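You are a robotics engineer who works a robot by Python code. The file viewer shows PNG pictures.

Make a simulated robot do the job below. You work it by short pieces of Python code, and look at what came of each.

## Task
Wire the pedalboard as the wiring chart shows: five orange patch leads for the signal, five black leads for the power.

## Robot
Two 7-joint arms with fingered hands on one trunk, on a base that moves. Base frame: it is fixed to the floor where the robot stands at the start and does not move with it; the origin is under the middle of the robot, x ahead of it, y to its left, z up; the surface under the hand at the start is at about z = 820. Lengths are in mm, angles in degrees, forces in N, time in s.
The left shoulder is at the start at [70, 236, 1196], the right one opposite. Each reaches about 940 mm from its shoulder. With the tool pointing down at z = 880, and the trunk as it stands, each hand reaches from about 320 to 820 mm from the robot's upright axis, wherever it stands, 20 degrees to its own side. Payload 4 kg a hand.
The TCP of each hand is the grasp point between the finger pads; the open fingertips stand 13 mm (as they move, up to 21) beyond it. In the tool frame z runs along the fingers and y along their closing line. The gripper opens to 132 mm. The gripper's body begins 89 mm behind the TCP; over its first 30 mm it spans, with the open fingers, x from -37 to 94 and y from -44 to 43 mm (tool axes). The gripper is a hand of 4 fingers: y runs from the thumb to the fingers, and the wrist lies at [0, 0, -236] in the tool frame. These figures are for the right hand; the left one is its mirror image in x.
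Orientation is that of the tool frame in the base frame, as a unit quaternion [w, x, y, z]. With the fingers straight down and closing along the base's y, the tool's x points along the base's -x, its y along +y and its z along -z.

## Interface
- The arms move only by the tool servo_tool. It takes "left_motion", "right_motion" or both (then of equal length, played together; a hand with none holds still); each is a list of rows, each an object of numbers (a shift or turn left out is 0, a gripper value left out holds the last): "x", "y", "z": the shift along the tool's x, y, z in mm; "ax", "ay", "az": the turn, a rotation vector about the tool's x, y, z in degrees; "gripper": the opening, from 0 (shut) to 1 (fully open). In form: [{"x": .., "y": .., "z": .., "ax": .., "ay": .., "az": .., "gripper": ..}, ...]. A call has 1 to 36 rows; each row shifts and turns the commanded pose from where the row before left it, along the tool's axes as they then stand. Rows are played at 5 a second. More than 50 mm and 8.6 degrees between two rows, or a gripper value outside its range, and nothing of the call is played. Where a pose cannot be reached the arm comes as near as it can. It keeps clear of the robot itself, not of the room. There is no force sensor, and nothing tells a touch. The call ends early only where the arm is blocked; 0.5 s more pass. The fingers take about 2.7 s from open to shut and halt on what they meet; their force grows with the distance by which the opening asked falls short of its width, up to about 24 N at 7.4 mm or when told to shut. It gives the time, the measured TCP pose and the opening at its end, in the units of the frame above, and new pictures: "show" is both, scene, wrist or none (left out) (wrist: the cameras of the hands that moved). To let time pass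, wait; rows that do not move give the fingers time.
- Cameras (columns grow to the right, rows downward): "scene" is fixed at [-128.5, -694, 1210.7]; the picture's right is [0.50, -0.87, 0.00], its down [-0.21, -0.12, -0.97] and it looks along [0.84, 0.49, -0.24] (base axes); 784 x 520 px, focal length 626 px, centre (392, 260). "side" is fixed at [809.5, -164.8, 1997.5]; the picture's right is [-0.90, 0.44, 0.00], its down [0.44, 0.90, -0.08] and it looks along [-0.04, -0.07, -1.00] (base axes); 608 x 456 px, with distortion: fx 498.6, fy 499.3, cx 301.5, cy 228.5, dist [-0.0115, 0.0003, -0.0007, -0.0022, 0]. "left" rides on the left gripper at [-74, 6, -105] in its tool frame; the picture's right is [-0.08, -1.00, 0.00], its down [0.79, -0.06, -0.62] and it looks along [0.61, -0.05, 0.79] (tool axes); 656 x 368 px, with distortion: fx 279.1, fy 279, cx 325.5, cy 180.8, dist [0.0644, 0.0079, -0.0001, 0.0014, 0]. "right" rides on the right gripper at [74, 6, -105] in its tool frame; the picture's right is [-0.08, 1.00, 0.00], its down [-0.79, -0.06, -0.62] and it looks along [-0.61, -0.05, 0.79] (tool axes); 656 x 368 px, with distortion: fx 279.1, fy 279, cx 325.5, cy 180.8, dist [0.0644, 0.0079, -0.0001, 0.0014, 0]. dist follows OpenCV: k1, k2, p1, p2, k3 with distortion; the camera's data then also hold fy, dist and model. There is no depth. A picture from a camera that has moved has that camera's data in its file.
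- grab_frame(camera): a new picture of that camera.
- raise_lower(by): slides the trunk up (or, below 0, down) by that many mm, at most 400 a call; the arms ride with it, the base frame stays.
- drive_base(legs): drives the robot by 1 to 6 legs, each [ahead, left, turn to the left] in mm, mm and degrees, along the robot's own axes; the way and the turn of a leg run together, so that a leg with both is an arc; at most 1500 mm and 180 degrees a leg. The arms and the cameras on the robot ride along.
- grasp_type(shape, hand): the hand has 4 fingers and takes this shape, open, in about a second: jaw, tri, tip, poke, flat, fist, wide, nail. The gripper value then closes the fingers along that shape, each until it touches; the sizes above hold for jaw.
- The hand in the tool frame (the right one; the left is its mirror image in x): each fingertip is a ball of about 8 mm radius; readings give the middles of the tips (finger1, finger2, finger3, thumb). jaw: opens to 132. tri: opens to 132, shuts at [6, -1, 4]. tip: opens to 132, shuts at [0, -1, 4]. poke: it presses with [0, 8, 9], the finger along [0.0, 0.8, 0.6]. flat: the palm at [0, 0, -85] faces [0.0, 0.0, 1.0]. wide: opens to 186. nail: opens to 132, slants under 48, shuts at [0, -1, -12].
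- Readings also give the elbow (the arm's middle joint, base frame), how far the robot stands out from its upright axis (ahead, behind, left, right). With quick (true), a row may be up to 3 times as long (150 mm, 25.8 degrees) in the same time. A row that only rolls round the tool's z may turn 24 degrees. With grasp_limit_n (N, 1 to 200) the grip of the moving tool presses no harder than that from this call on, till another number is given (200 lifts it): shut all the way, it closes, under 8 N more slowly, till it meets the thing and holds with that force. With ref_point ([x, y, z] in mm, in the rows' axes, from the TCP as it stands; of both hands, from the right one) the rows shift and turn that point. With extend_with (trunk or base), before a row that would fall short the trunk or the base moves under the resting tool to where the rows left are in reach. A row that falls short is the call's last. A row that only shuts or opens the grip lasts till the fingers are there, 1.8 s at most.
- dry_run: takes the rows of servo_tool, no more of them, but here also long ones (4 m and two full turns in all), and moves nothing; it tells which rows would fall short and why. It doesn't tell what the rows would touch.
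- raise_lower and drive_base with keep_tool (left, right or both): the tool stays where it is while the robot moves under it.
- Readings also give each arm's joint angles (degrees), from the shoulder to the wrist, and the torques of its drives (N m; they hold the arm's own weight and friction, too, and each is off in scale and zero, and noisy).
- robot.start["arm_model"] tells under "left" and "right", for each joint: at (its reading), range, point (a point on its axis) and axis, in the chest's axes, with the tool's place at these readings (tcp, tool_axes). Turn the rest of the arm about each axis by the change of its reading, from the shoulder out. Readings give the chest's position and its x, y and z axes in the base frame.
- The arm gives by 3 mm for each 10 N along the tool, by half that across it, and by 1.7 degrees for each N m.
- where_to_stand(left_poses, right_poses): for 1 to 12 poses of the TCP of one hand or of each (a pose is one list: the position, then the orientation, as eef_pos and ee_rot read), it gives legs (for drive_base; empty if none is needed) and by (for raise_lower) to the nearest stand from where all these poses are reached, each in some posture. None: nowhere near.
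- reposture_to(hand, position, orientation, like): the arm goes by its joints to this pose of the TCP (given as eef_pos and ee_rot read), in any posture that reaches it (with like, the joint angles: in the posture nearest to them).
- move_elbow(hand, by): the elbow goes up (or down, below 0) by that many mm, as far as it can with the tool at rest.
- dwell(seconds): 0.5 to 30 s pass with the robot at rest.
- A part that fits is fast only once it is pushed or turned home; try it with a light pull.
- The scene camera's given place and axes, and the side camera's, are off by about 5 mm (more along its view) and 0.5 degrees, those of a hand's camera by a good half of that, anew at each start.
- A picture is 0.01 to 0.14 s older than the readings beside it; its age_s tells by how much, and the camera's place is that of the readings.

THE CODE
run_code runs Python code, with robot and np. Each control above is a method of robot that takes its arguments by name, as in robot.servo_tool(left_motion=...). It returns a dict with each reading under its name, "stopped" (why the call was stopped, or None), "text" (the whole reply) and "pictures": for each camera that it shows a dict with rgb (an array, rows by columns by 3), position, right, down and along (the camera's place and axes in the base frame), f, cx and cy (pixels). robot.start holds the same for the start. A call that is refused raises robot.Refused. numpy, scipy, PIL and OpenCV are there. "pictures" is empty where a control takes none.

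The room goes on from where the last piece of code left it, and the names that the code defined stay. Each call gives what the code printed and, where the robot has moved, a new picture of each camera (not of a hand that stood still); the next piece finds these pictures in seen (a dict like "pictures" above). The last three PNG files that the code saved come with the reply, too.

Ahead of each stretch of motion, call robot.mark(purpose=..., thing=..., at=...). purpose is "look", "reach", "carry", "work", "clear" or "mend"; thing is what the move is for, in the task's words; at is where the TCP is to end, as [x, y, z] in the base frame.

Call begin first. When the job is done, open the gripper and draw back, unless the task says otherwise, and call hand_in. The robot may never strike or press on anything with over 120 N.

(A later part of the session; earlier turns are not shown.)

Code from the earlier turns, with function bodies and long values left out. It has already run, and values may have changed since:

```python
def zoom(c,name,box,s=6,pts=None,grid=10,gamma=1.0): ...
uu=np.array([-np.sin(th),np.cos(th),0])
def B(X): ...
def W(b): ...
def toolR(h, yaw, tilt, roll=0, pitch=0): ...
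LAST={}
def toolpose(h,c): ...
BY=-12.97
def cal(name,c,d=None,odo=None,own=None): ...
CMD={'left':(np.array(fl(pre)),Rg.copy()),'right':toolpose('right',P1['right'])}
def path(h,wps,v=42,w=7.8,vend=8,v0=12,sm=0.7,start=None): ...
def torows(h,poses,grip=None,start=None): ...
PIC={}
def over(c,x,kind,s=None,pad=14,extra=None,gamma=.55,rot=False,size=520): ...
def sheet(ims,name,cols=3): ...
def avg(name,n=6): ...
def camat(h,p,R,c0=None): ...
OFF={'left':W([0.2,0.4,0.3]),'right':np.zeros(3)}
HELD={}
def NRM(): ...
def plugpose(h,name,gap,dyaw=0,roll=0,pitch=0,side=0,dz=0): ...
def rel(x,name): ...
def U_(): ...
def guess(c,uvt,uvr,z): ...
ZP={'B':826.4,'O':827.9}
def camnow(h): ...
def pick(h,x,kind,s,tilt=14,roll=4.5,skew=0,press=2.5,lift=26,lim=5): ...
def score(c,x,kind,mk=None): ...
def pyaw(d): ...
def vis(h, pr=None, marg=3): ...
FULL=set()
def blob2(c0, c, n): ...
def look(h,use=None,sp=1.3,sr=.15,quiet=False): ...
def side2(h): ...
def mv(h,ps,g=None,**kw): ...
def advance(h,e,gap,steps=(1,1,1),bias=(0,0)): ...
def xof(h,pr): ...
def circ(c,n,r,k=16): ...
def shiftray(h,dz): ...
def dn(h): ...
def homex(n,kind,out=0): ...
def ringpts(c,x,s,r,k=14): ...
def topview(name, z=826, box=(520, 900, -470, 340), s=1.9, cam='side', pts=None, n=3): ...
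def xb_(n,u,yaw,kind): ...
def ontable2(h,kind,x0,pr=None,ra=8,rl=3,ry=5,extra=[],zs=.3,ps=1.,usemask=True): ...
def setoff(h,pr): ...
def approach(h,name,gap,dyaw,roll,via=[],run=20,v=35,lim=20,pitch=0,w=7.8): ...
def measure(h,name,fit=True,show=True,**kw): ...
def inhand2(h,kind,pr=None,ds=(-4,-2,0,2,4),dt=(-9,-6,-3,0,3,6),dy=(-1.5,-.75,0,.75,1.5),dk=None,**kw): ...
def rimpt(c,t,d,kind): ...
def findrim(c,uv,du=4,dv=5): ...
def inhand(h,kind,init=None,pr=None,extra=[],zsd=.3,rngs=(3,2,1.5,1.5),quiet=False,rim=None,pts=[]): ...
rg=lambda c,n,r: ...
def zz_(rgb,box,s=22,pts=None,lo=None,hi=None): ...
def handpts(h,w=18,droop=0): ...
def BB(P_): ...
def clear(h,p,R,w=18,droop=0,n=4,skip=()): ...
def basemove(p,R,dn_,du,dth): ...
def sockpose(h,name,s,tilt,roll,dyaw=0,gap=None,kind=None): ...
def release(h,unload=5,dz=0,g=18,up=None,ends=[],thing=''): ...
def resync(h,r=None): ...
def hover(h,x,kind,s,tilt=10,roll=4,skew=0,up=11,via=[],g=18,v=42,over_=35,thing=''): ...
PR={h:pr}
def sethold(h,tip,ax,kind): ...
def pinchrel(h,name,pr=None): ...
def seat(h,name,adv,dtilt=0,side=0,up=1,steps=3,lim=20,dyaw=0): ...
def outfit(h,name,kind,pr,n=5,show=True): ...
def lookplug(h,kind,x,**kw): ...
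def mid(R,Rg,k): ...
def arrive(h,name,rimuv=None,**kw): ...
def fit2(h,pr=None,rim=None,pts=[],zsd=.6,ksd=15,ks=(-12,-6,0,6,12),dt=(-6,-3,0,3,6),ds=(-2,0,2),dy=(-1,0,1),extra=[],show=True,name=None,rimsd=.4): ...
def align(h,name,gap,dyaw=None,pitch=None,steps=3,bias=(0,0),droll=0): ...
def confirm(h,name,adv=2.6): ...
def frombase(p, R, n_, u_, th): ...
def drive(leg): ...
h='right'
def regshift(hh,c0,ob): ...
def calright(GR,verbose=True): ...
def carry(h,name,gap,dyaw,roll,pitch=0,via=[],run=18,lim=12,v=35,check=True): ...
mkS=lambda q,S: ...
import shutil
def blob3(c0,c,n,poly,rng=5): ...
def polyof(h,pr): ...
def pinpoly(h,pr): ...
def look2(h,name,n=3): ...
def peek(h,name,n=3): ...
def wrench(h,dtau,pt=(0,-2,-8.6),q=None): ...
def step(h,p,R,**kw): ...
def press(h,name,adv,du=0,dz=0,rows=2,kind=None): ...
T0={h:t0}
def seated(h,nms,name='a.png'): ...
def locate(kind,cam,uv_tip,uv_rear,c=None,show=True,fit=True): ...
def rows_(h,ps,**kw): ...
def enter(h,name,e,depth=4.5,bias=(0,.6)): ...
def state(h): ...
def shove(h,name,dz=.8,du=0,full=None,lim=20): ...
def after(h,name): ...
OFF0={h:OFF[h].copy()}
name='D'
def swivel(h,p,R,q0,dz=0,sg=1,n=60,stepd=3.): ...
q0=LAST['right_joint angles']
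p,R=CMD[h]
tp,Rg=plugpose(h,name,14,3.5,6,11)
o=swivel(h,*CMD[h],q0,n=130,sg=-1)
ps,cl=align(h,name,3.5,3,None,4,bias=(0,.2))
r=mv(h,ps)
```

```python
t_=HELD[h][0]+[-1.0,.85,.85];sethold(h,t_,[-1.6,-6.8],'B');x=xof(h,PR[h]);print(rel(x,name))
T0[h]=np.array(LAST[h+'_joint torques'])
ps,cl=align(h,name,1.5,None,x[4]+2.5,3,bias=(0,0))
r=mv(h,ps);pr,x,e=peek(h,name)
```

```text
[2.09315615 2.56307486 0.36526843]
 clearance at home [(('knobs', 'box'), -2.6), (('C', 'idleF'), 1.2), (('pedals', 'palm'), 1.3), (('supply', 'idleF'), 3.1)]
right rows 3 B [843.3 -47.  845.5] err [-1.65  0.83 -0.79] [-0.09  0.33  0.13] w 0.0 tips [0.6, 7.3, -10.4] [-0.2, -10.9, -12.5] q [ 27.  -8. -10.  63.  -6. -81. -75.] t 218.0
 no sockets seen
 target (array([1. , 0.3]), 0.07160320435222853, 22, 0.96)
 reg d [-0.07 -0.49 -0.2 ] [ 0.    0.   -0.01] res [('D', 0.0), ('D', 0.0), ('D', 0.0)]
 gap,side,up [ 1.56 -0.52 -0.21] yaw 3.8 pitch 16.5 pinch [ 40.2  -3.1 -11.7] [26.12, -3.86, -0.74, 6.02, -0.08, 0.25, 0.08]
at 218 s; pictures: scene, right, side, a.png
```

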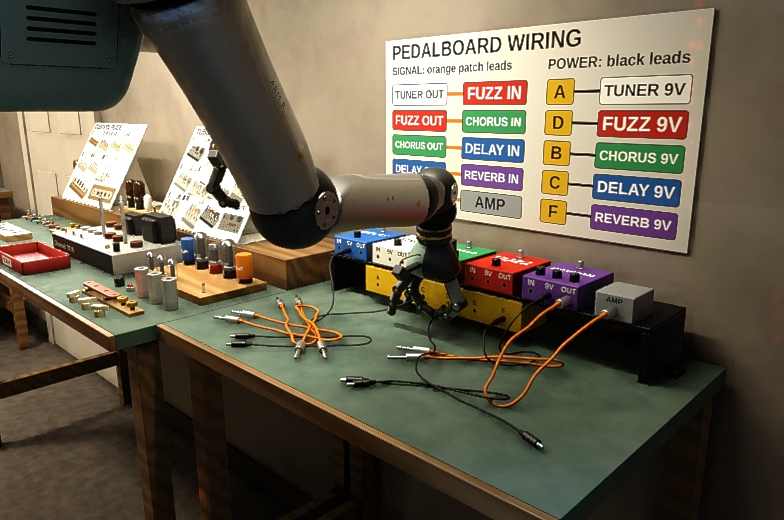

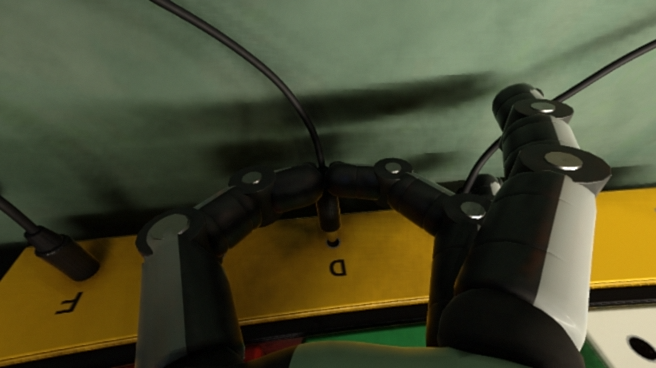

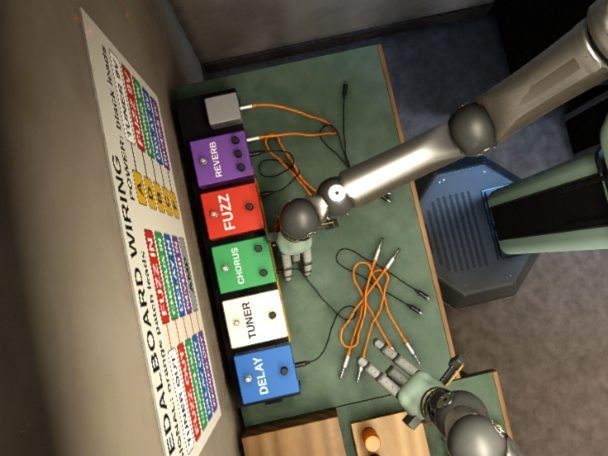

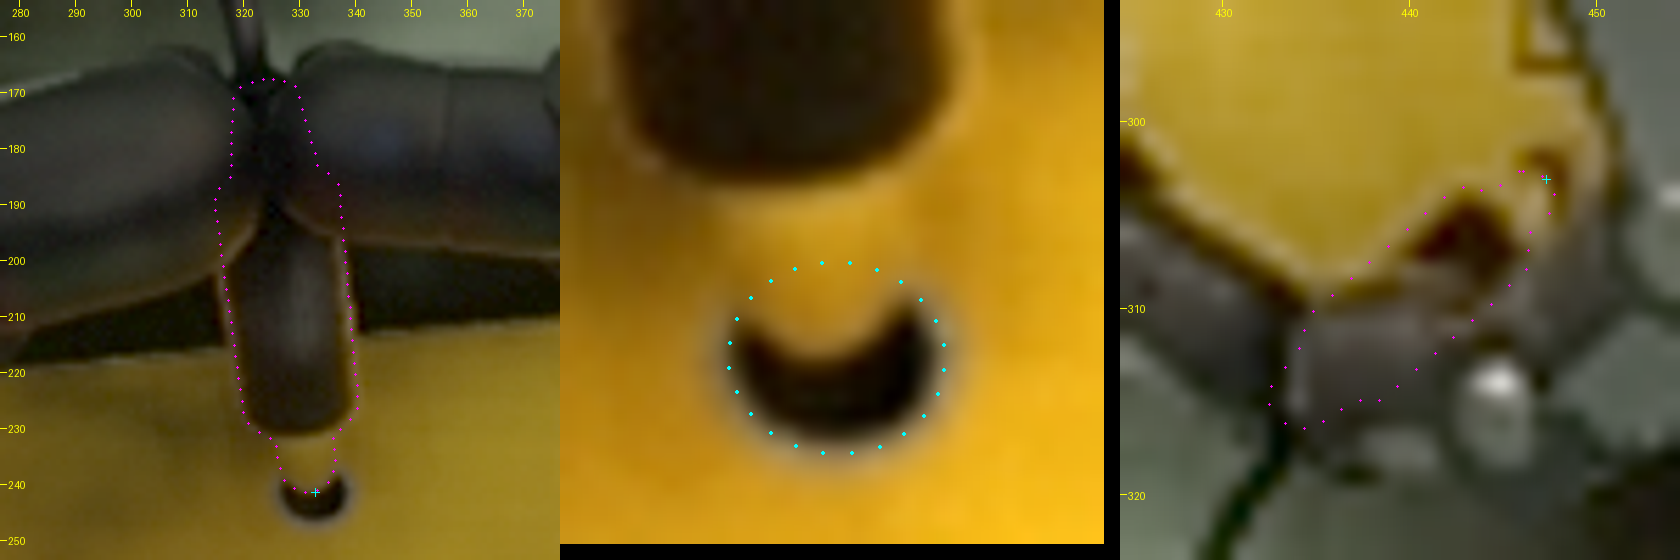

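```python
OFF0[h]=OFF[h].copy()
d,lag,F=enter(h,name,e,depth=3.6,bias=(0,1.0))
pr,x,e=peek(h,name)
```

```text
depth 3.3 lag 0.3 lat [-1.8  1.8] F [ 2.7 -1.7  3.7] 219.0
 no sockets seen
 target (array([4.5, 2.4]), 0.12460676529372891, 16, 0.95)
 reg d [-0.59 -2.14 -1.35] [ 0.01  0.01 -0.03] res [('D', 0.0), ('D', 0.0), ('D', 0.0)]
 gap,side,up [-3.04 -2.17 -0.36] yaw 3.8 pitch 16.5 pinch [ 35.7  -4.7 -11.8] [31.04, -2.89, -0.59, 7.8, 0.21, 0.84, 0.11]
at 219 s; pictures: scene, right, side, a.png
```

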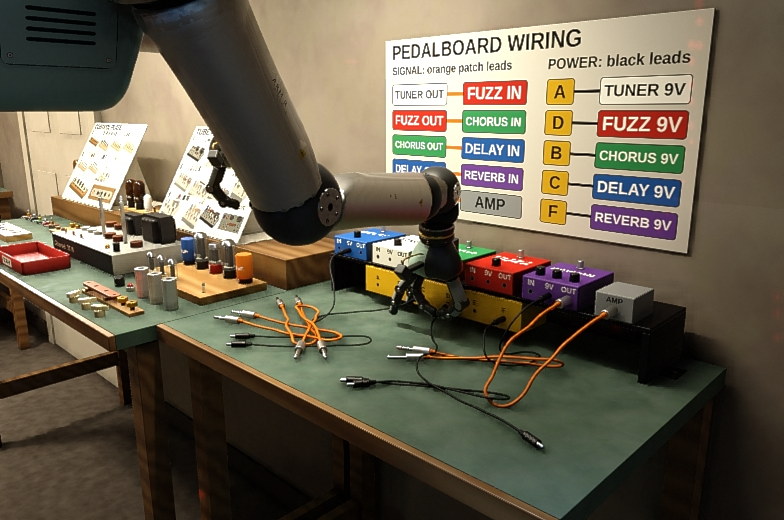

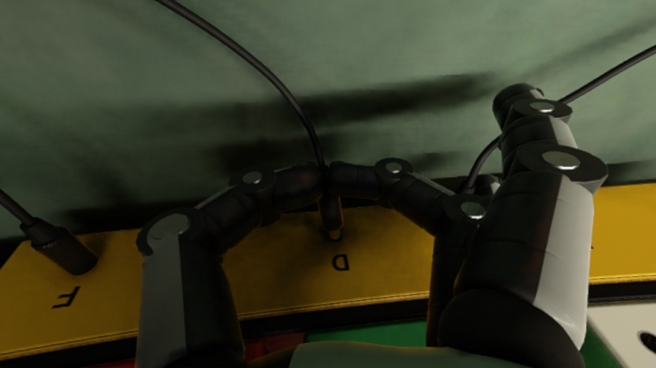

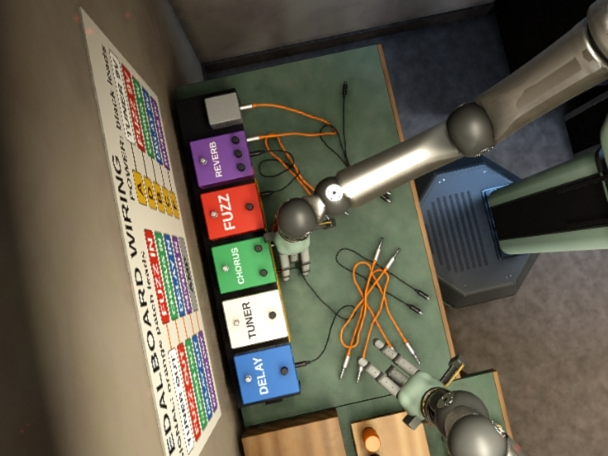

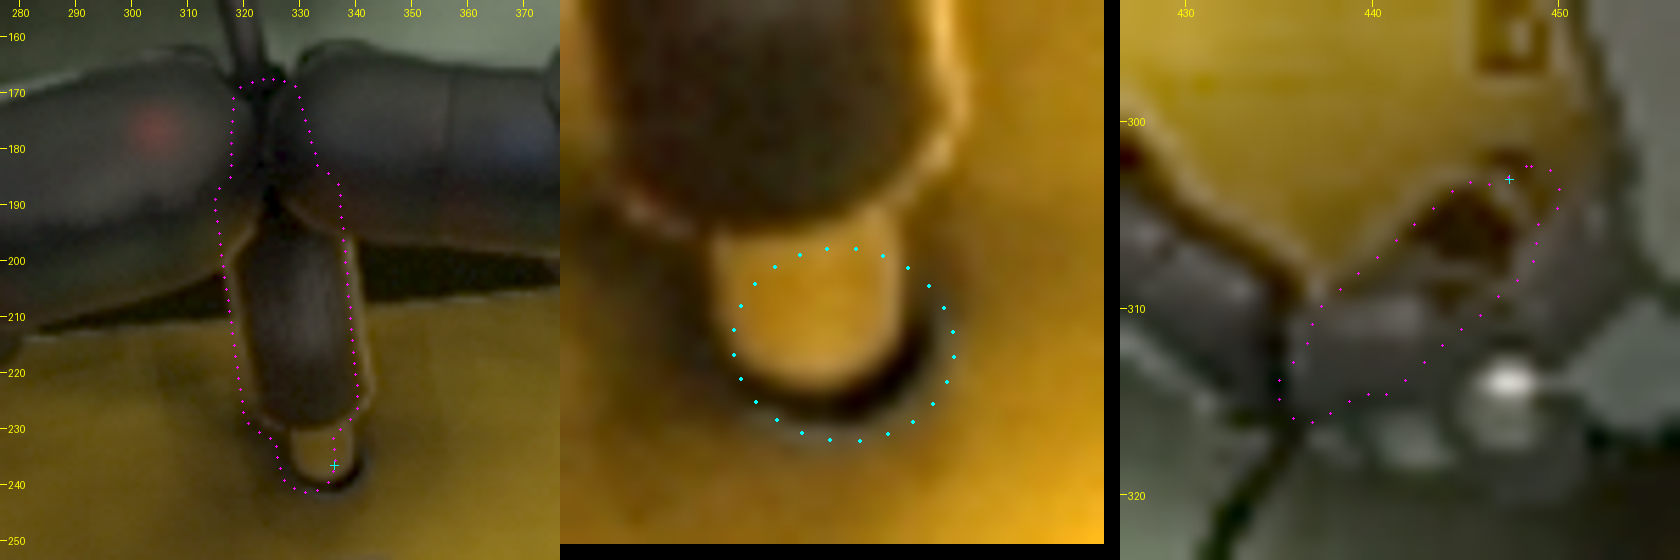

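```python
pr=seat(h,name,2.5,dtilt=1.5,side=0,up=1.8,steps=5)
pr,x,e=peek(h,name);d,lag,F=state(h)
```

```text
right rows 5 B [850.1 -46.  857.2] err [-2.76 -3.3  -3.93] [ 0.01  1.   -0.17] w 0.0 tips [0.6, 7.3, -10.4] [-0.5, -10.4, -11.8] q [ 28.  -9. -10.  64.  -6. -82. -74.] t 220.3
 reg d [-2.21 -0.2  -1.67] [-0.01 -0.02  0.07] res [('TUNER_OUT', 0.1), ('CHORUS_9V', 0.1)]
 pinch [ 35.65  -4.73 -11.82] -> [35.36 -0.22  0.13] [37.66, -4.52, -0.68, 9.37, 0.11, 1.65, 0.04] [(('C', 'idleF'), 7.6), (('supply', 'idleF'), 8.9)]
 reg d [-0.21 -0.03  0.04] [-0.02 -0.    0.01] res [('TUNER_OUT', 0.0), ('CHORUS_9V', 0.0)]
 target not seen
 gap,side,up [-2.8   2.34 12.64] yaw 3.9 pitch 18.0 pinch [35.6 -0.3  0.2] [37.66, -4.52, -0.68, 9.37, 0.11, 1.65, 0.04]
  depth 4.0 lag 2.3 lat [ 2.2 11.8] F [ 5.4 -0.3  7.7] 220.3
at 220 s; pictures: scene, right, side, a.png
```

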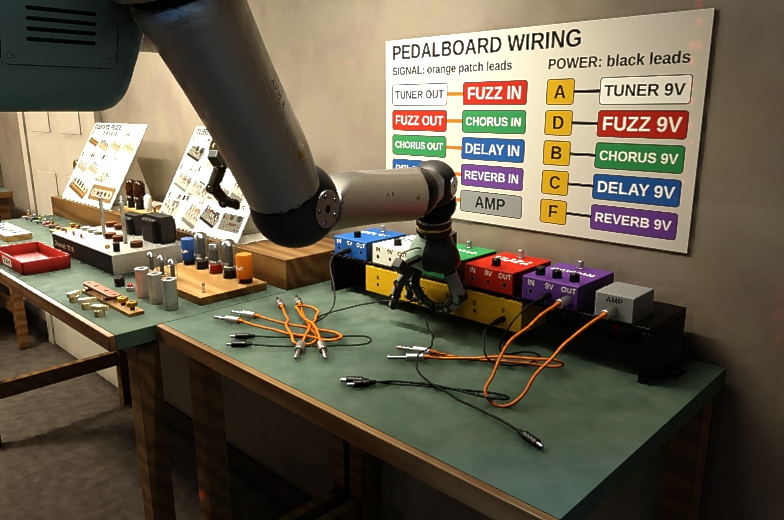

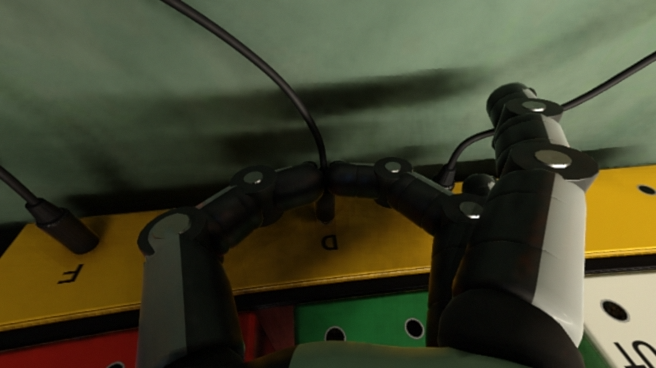

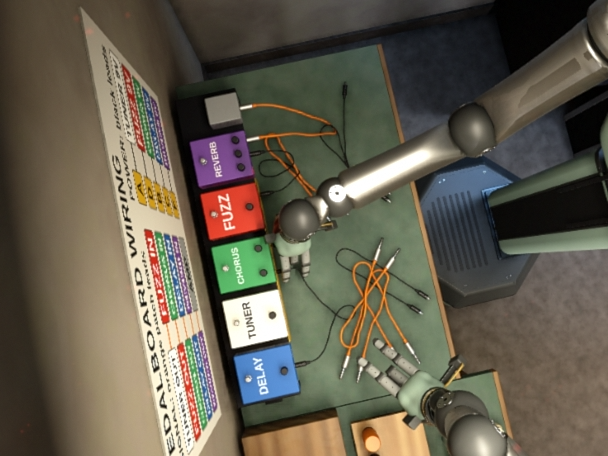

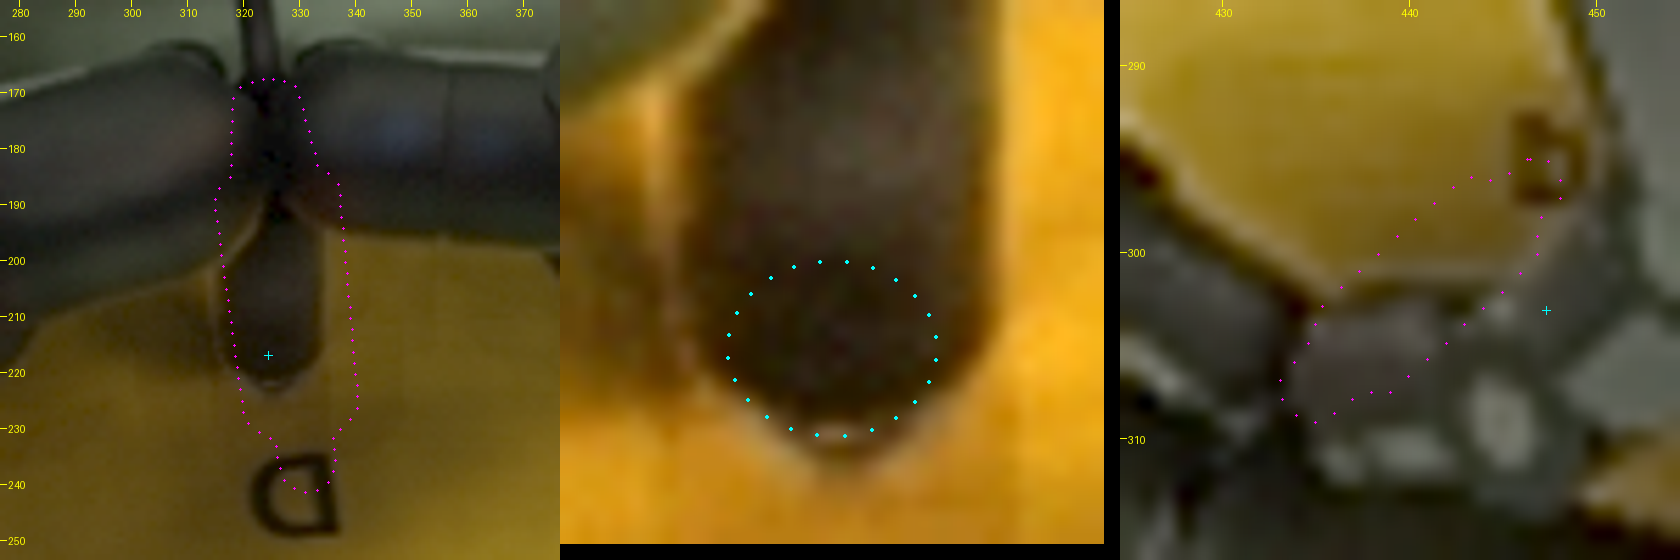

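```python
ok=shove(h,name,dz=0,full=8.8)
pr=after(h,name)
```

```text
depth 4.0 lag 2.3 lat [ 2.2 11.8] F [ 5.4 -0.3  7.7] 220.3
  depth 9.3 lag 5.9 lat [ 2.4 11.8] F [12.4 -0.1  6.8] 221.1
  depth 9.4 lag 8.4 lat [ 2.2 11.5] F [17.1 -0.7  7.6] 221.6
  at the stop
 no sockets seen
 pinch [29.5 -0.7 -0.2]
at 222 s; pictures: scene, right, side, a.png
```

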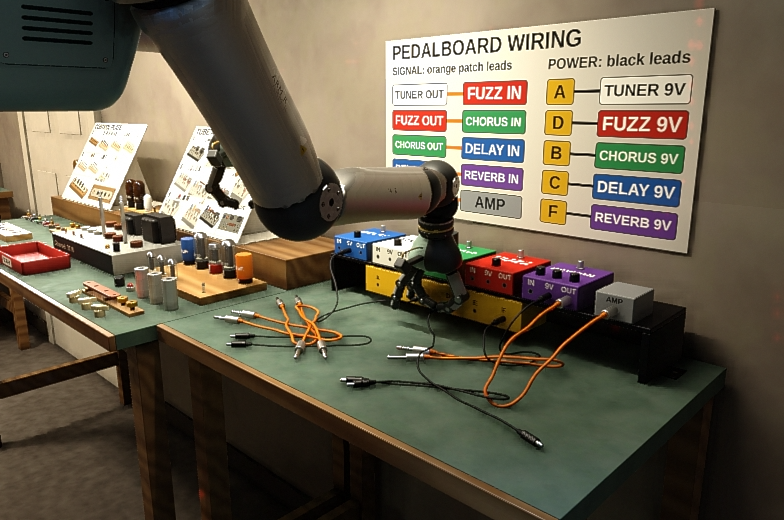

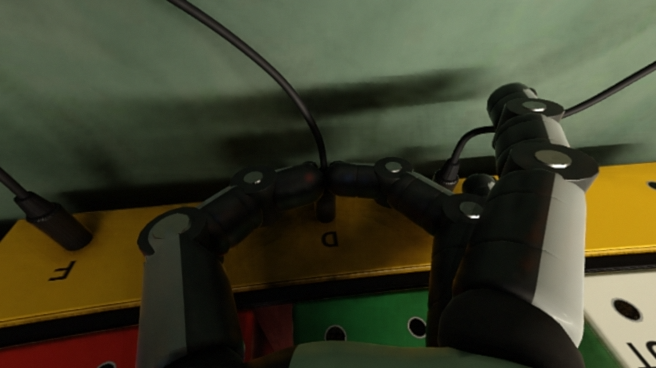

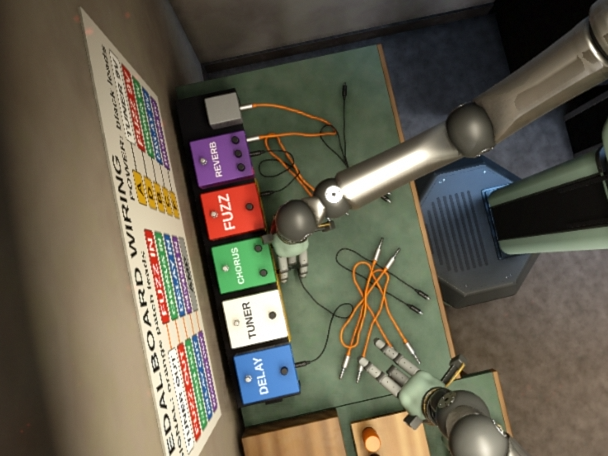

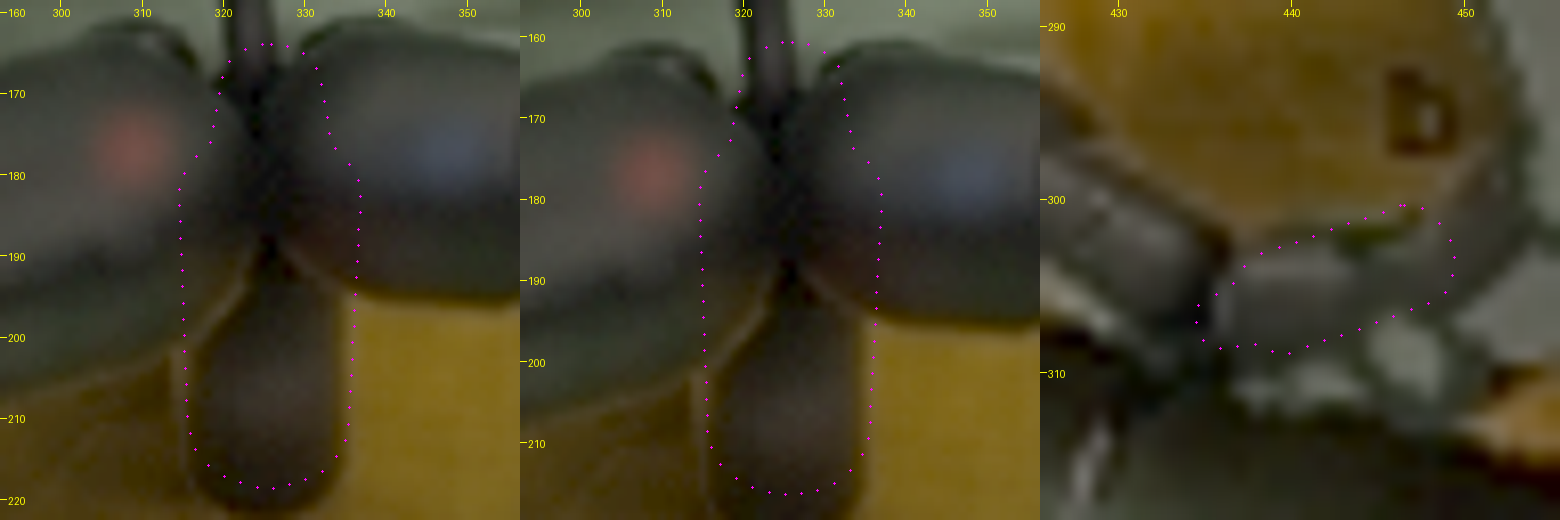

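```python
FULL.add(name)
r=release(h,7.5,-2.5,g=18,ends=[(W(np.array([700.,-230,950])),toolR(h,BY-50,6,4))],thing='black power lead in supply socket D')
OFF[h]=W(np.array([0,2.5,0.]))
cs=cal('scene',avg('scene',4));topview('t.png',box=(540,900,-480,40),s=2.6)
zoom(cs,'a.png',[325,330,565,465],6,gamma=.7)
```

```text
right rows 10 B [ 701.3 -231.3  950. ] err [ 1.34 -1.3   0.03] [ 0.39  0.3  -0.08] w 18.9 tips [0.1, 17.3, -11.3] [0.5, -18.5, -12.0] q [   6.    7.   -6.  111.   14. -111.  -47.] t 225.5
at 225 s; pictures: scene, right, side, t.png, a.png
```

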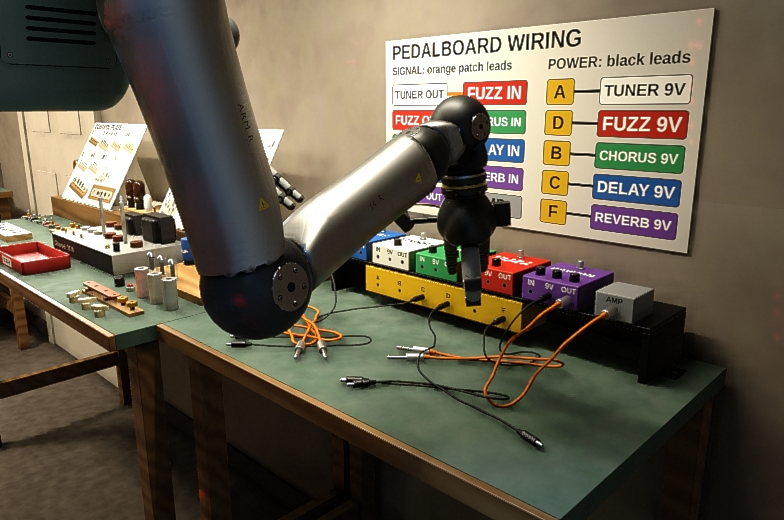

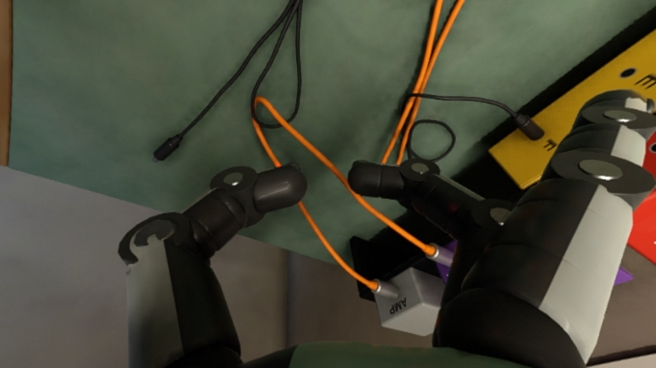

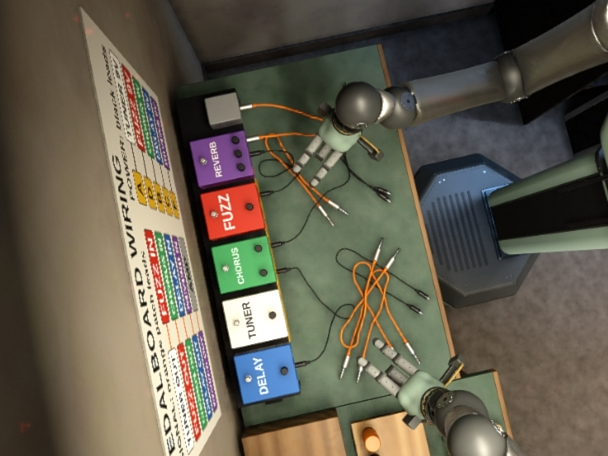

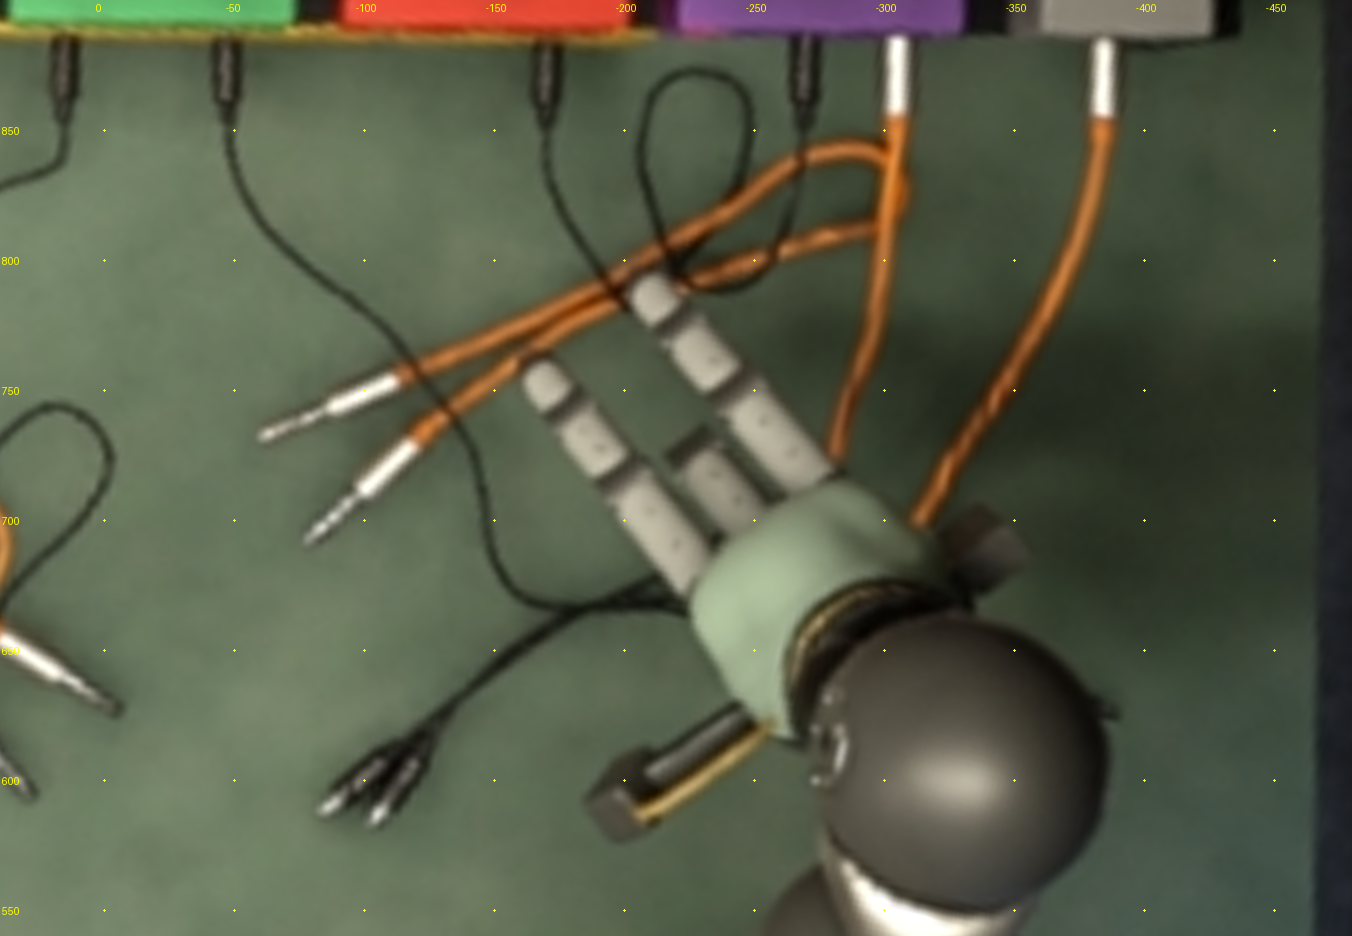

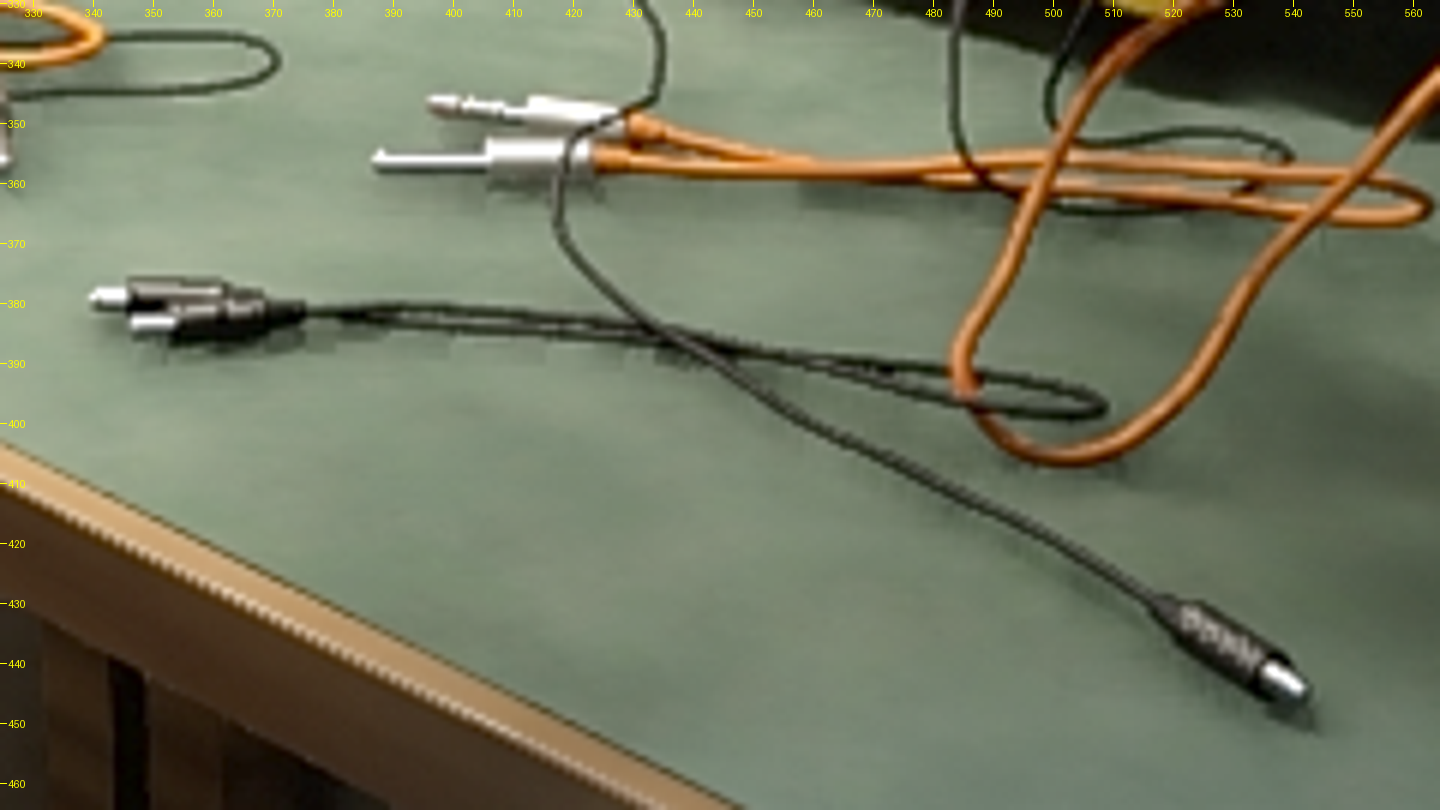

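```python
A=avg('right',6);cs=cal('scene',avg('scene',10))
sheet([zoom(A,None,[240,0,320,70],10,gamma=.5),zoom(cs,None,[410,368,470,405],14,gamma=.6)],'a.png')
x=locate('B','scene',(541.5,445),(517,430),cs)
```

```text
[ 626.8 -387.6  826.2] -106.7
at 225 s; pictures: a.png, b.png
```

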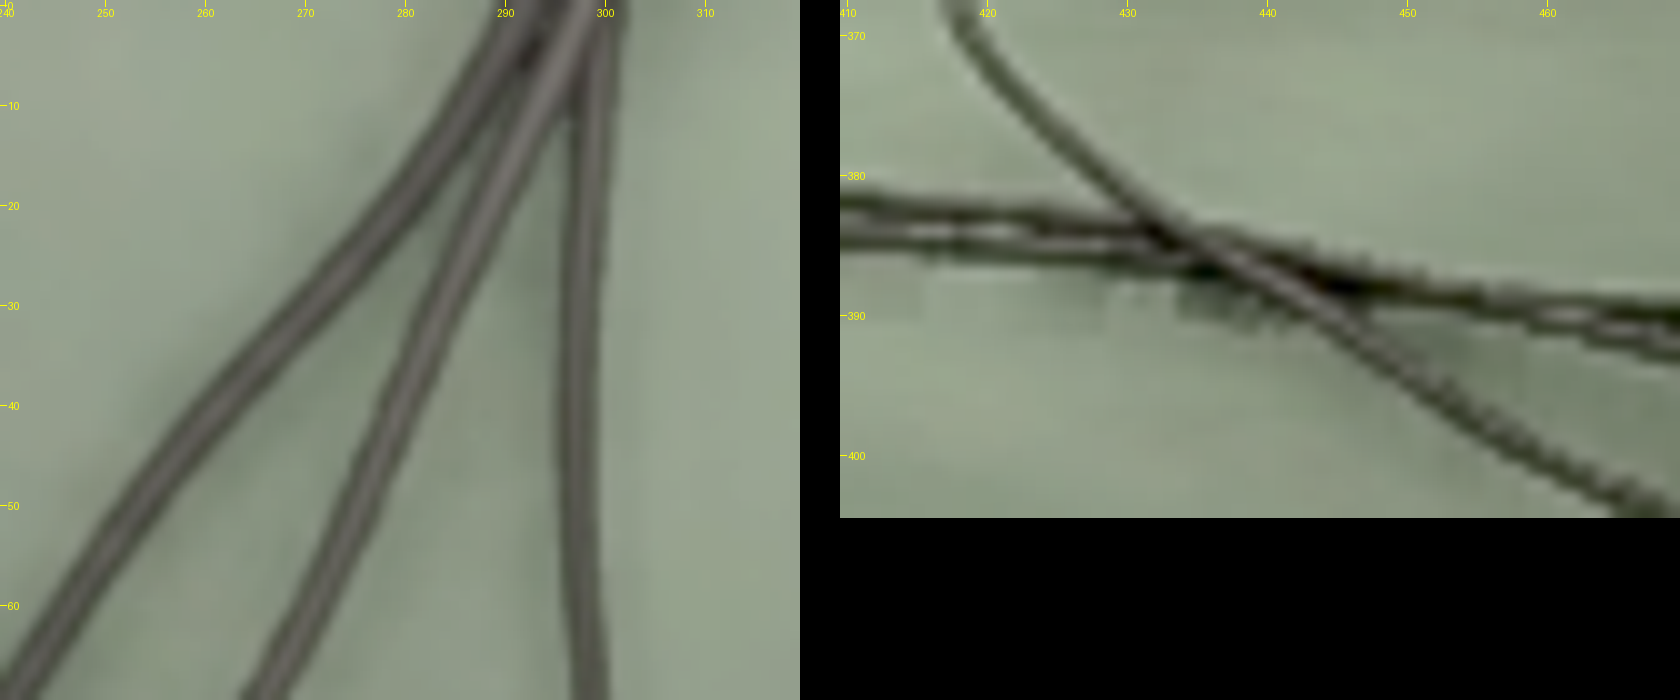

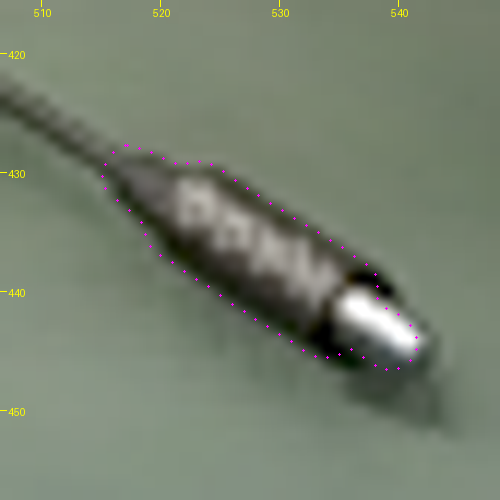

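```python
r=hover(h,x,'B',35.5,6,4.5,0,up=11,g=18,over_=35,thing='black power lead for FUZZ 9V')
x1=lookplug(h,'B',x)
```

```text
clear [(('table', 'idleR'), 7.2), (('table', 'idleF'), 12.0), (('table', 'palm'), 71.0)]
right rows 11 B [ 636.9 -358.3  826.8] err [-1.52 -1.02 -2.89] [0.29 0.24 0.17] w 18.9 tips [0.1, 17.3, -11.3] [0.5, -18.5, -12.0] q [ -3.   8.   4.  99.  31. -94. -18.] t 228.0
 no sockets seen
fit tip [ 620.5 -392.1  826.3] yaw -110.9 pitch 0.1 [] sd [0.4 0.4 0.4 0.6 0.9] [(87, 0.39)]
[ 620.5 -392.1  826.3] -110.9 shift [-6.3 -4.5  0. ]
at 228 s; pictures: scene, right, side, a.png
```

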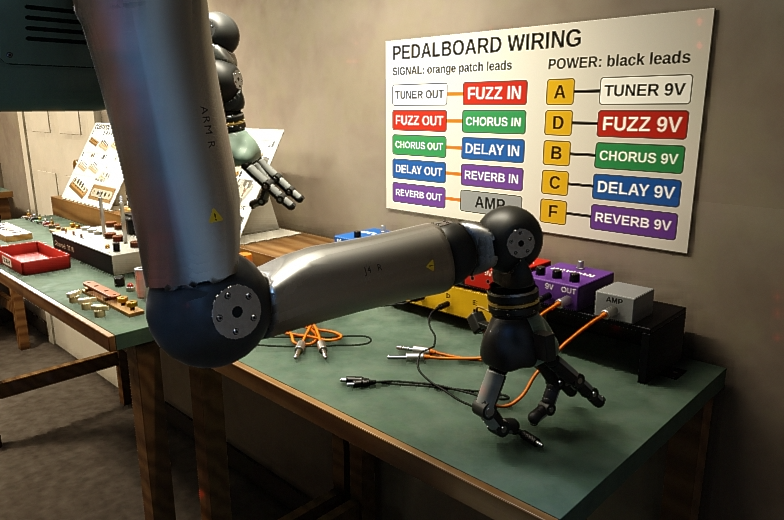

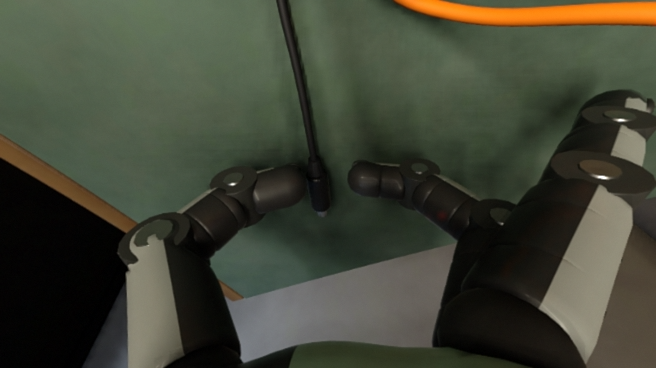

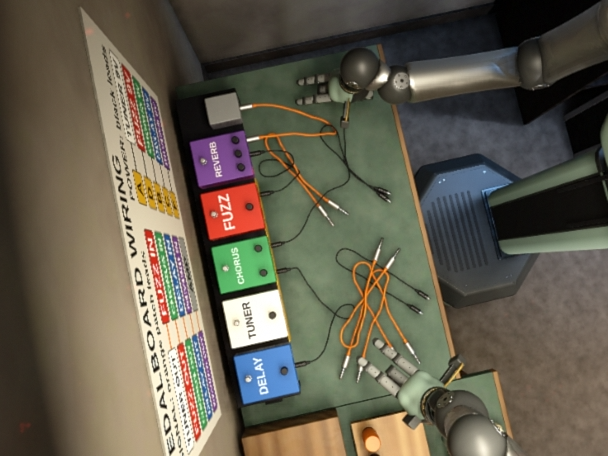

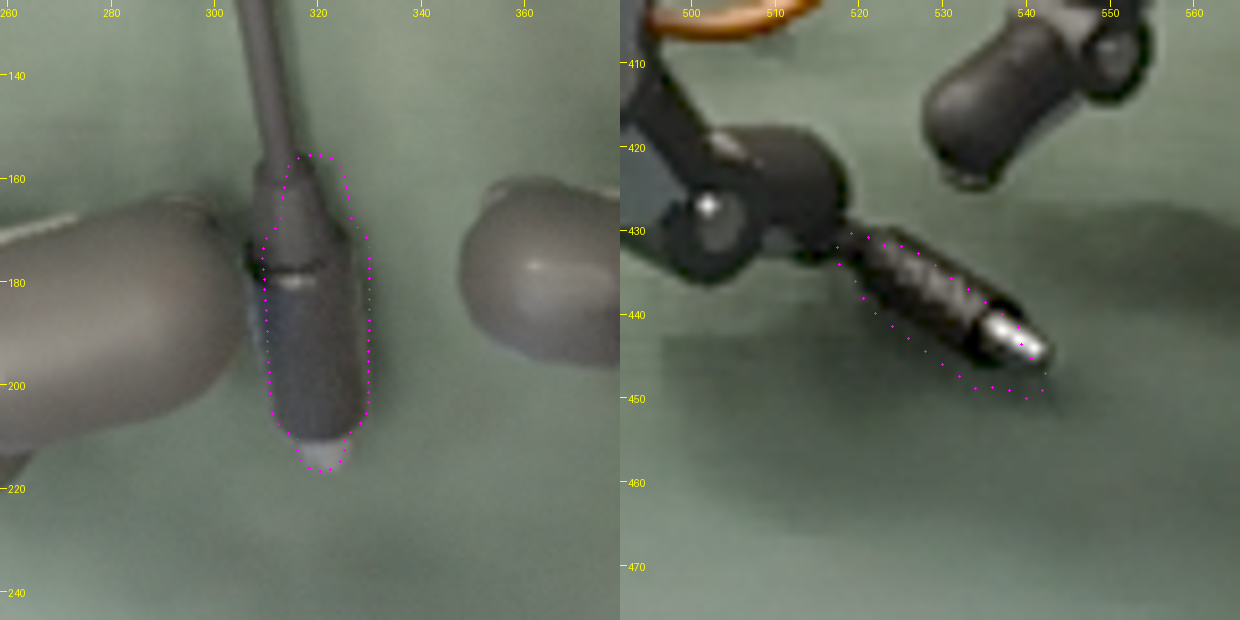

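```python
def tablefit(h,kind,x,uvt=None,uvr=None,show=True):
    # plug on the table relative to the hand, with the hand's height as read
    zr=(LAST[h+'_eef_pos'][2]+toolpose(h,PIC[h])[0][2])/2;p=CMD[h][0]+OFF[h];p[2]=zr;pr=(p,CMD[h][1]);c=camat(h,*pr);PIC[h]['rgb']=c['rgb']=avg(h,3)['rgb']
    if uvt is not None:
        a,yw=guess(c,uvt,uvr,ZP[kind]);x=np.r_[a,yw,0];x1,c=ontable2(h,kind,x,pr,ra=2,rl=1,ry=1)
    else: x1,c=ontable2(h,kind,x,pr,ry=3)
    print(B(x1[:3]).round(1),round(x1[3]-BY,1),'shift',B(x1[:3]-x[:3]).round(1))
    if show: over(c,x1,kind,size=620,pad=25,gamma=.45).save('b.png')
    return x1
x1=tablefit(h,'B',x,(321.3,214.5),(314,160))
```

```text
fit tip [ 622.2 -388.5  826.4] yaw -108.8 pitch 0.0 [] sd [0.3 0.4 0.4 0.5 0.9] [(91, 0.35)]
[ 622.2 -388.5  826.4] -108.8 shift [ 0.1 -0.1  0. ]
at 228 s; pictures: b.png
```

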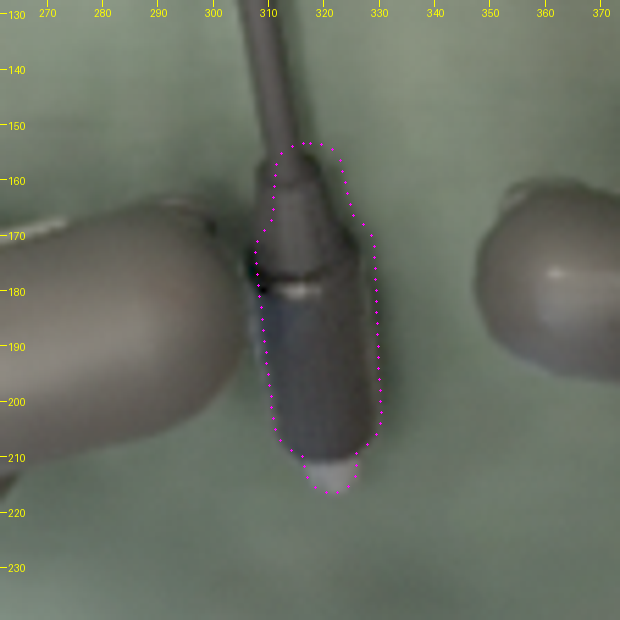

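```python
x1[3]+=2.4
tp,Rg,A1,A2=pick(h,x1,'B',35.5,tilt=6,roll=4.5,skew=0,press=2.4,lim=12)
sheet([zoom(A,None,[260,130,390,250],5,gamma=.45) for A in(A1,A2)],'a.png')
print(LAST['right_fingertips'])
```

```text
right rows 4 B [ 631.3 -360.1  818. ] err [-2.24 -1.98  1.48] [ 0.32  0.32 -0.22] w 18.9 tips [0.1, 17.3, -11.3] [0.4, -18.1, -14.2] q [ -4.   7.   6.  99.  30. -92. -19.] t 229.3
[11.46, 3.41, 1.3, 5.46, -0.04, 0.37, 0.09]
right rows 1 B [ 633.4 -360.1  818.6] err [-0.15 -1.93  2.03] [ 0.2   0.06 -0.18] w 3.1 tips [-0.3, 6.0, -11.7] [-0.3, -12.1, -13.0] q [ -4.   7.   6.  98.  30. -92. -19.] t 230.8
[[22.3, 95.4, -6.5], [-0.3, 6.0, -11.7], [-23.0, 93.7, -5.1], [-0.3, -12.1, -13.0]]
at 231 s; pictures: scene, right, side, a.png
```

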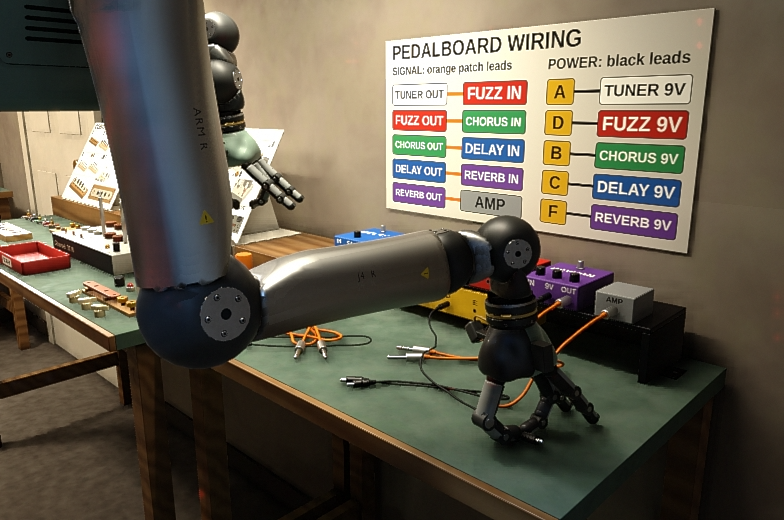

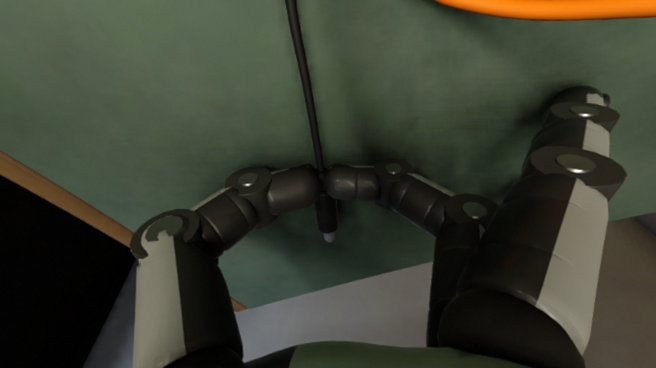

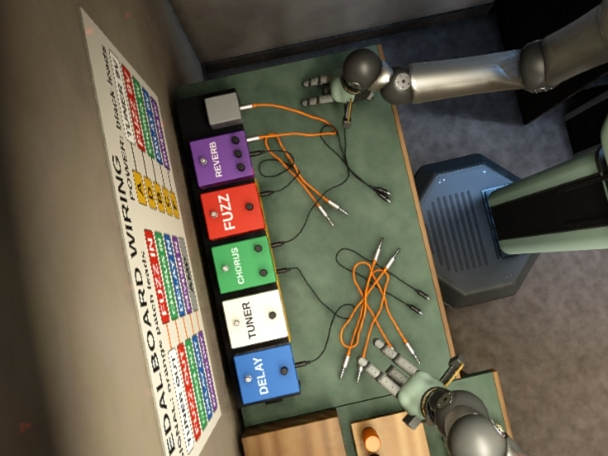

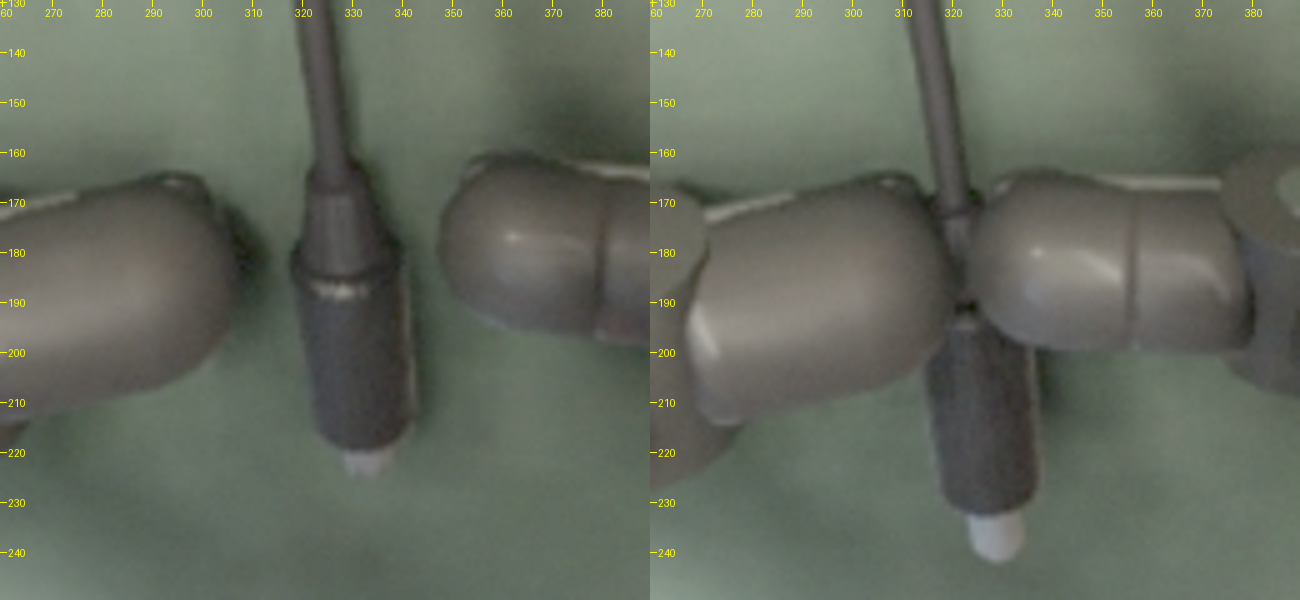

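```python
name='FUZZ_9V';sethold(h,[-39.8,-1.5,-12.5],[-2.2,-6.8],'B');OFF[h]=W(np.array([0,2.5,0.]))
for roll in(5,15,25,35):
    for dy,pt in((2.5,0),(2.5,4)):
        tp,Rg=plugpose(h,name,-9,dy,roll,pt);print(roll,dy,pt,clear(h,tp+OFF[h],Rg,0,2,n=3))
```

```text
5 2.5 0 [(('pedals', 'idleF'), -3.4), (('knobs', 'idleF'), 2.4), (('deck', 'idleF'), 6.3)]
5 2.5 4 [(('pedals', 'idleF'), -1.8), (('knobs', 'idleF'), 5.1), (('deck', 'idleF'), 5.2)]
15 2.5 0 [(('pedals', 'idleF'), -0.8), (('knobs', 'idleF'), 4.3), (('pedals', 'thumb'), 11.4)]
15 2.5 4 [(('pedals', 'idleF'), 0.7), (('knobs', 'idleF'), 6.9), (('pedals', 'thumb'), 13.1)]
25 2.5 0 [(('pedals', 'idleF'), 2.4), (('knobs', 'idleF'), 6.8), (('knobs', 'palm'), 8.5)]
25 2.5 4 [(('pedals', 'idleF'), 3.9), (('knobs', 'palm'), 8.5), (('knobs', 'idleF'), 9.4)]
35 2.5 0 [(('knobs', 'palm'), -3.2), (('pedals', 'idleF'), 6.7), (('pedals', 'thumb'), 7.2)]
35 2.5 4 [(('knobs', 'palm'), -3.2), (('pedals', 'idleF'), 8.0), (('pedals', 'thumb'), 8.7)]
at 231 s; pictures: none, as the robot has not moved
```

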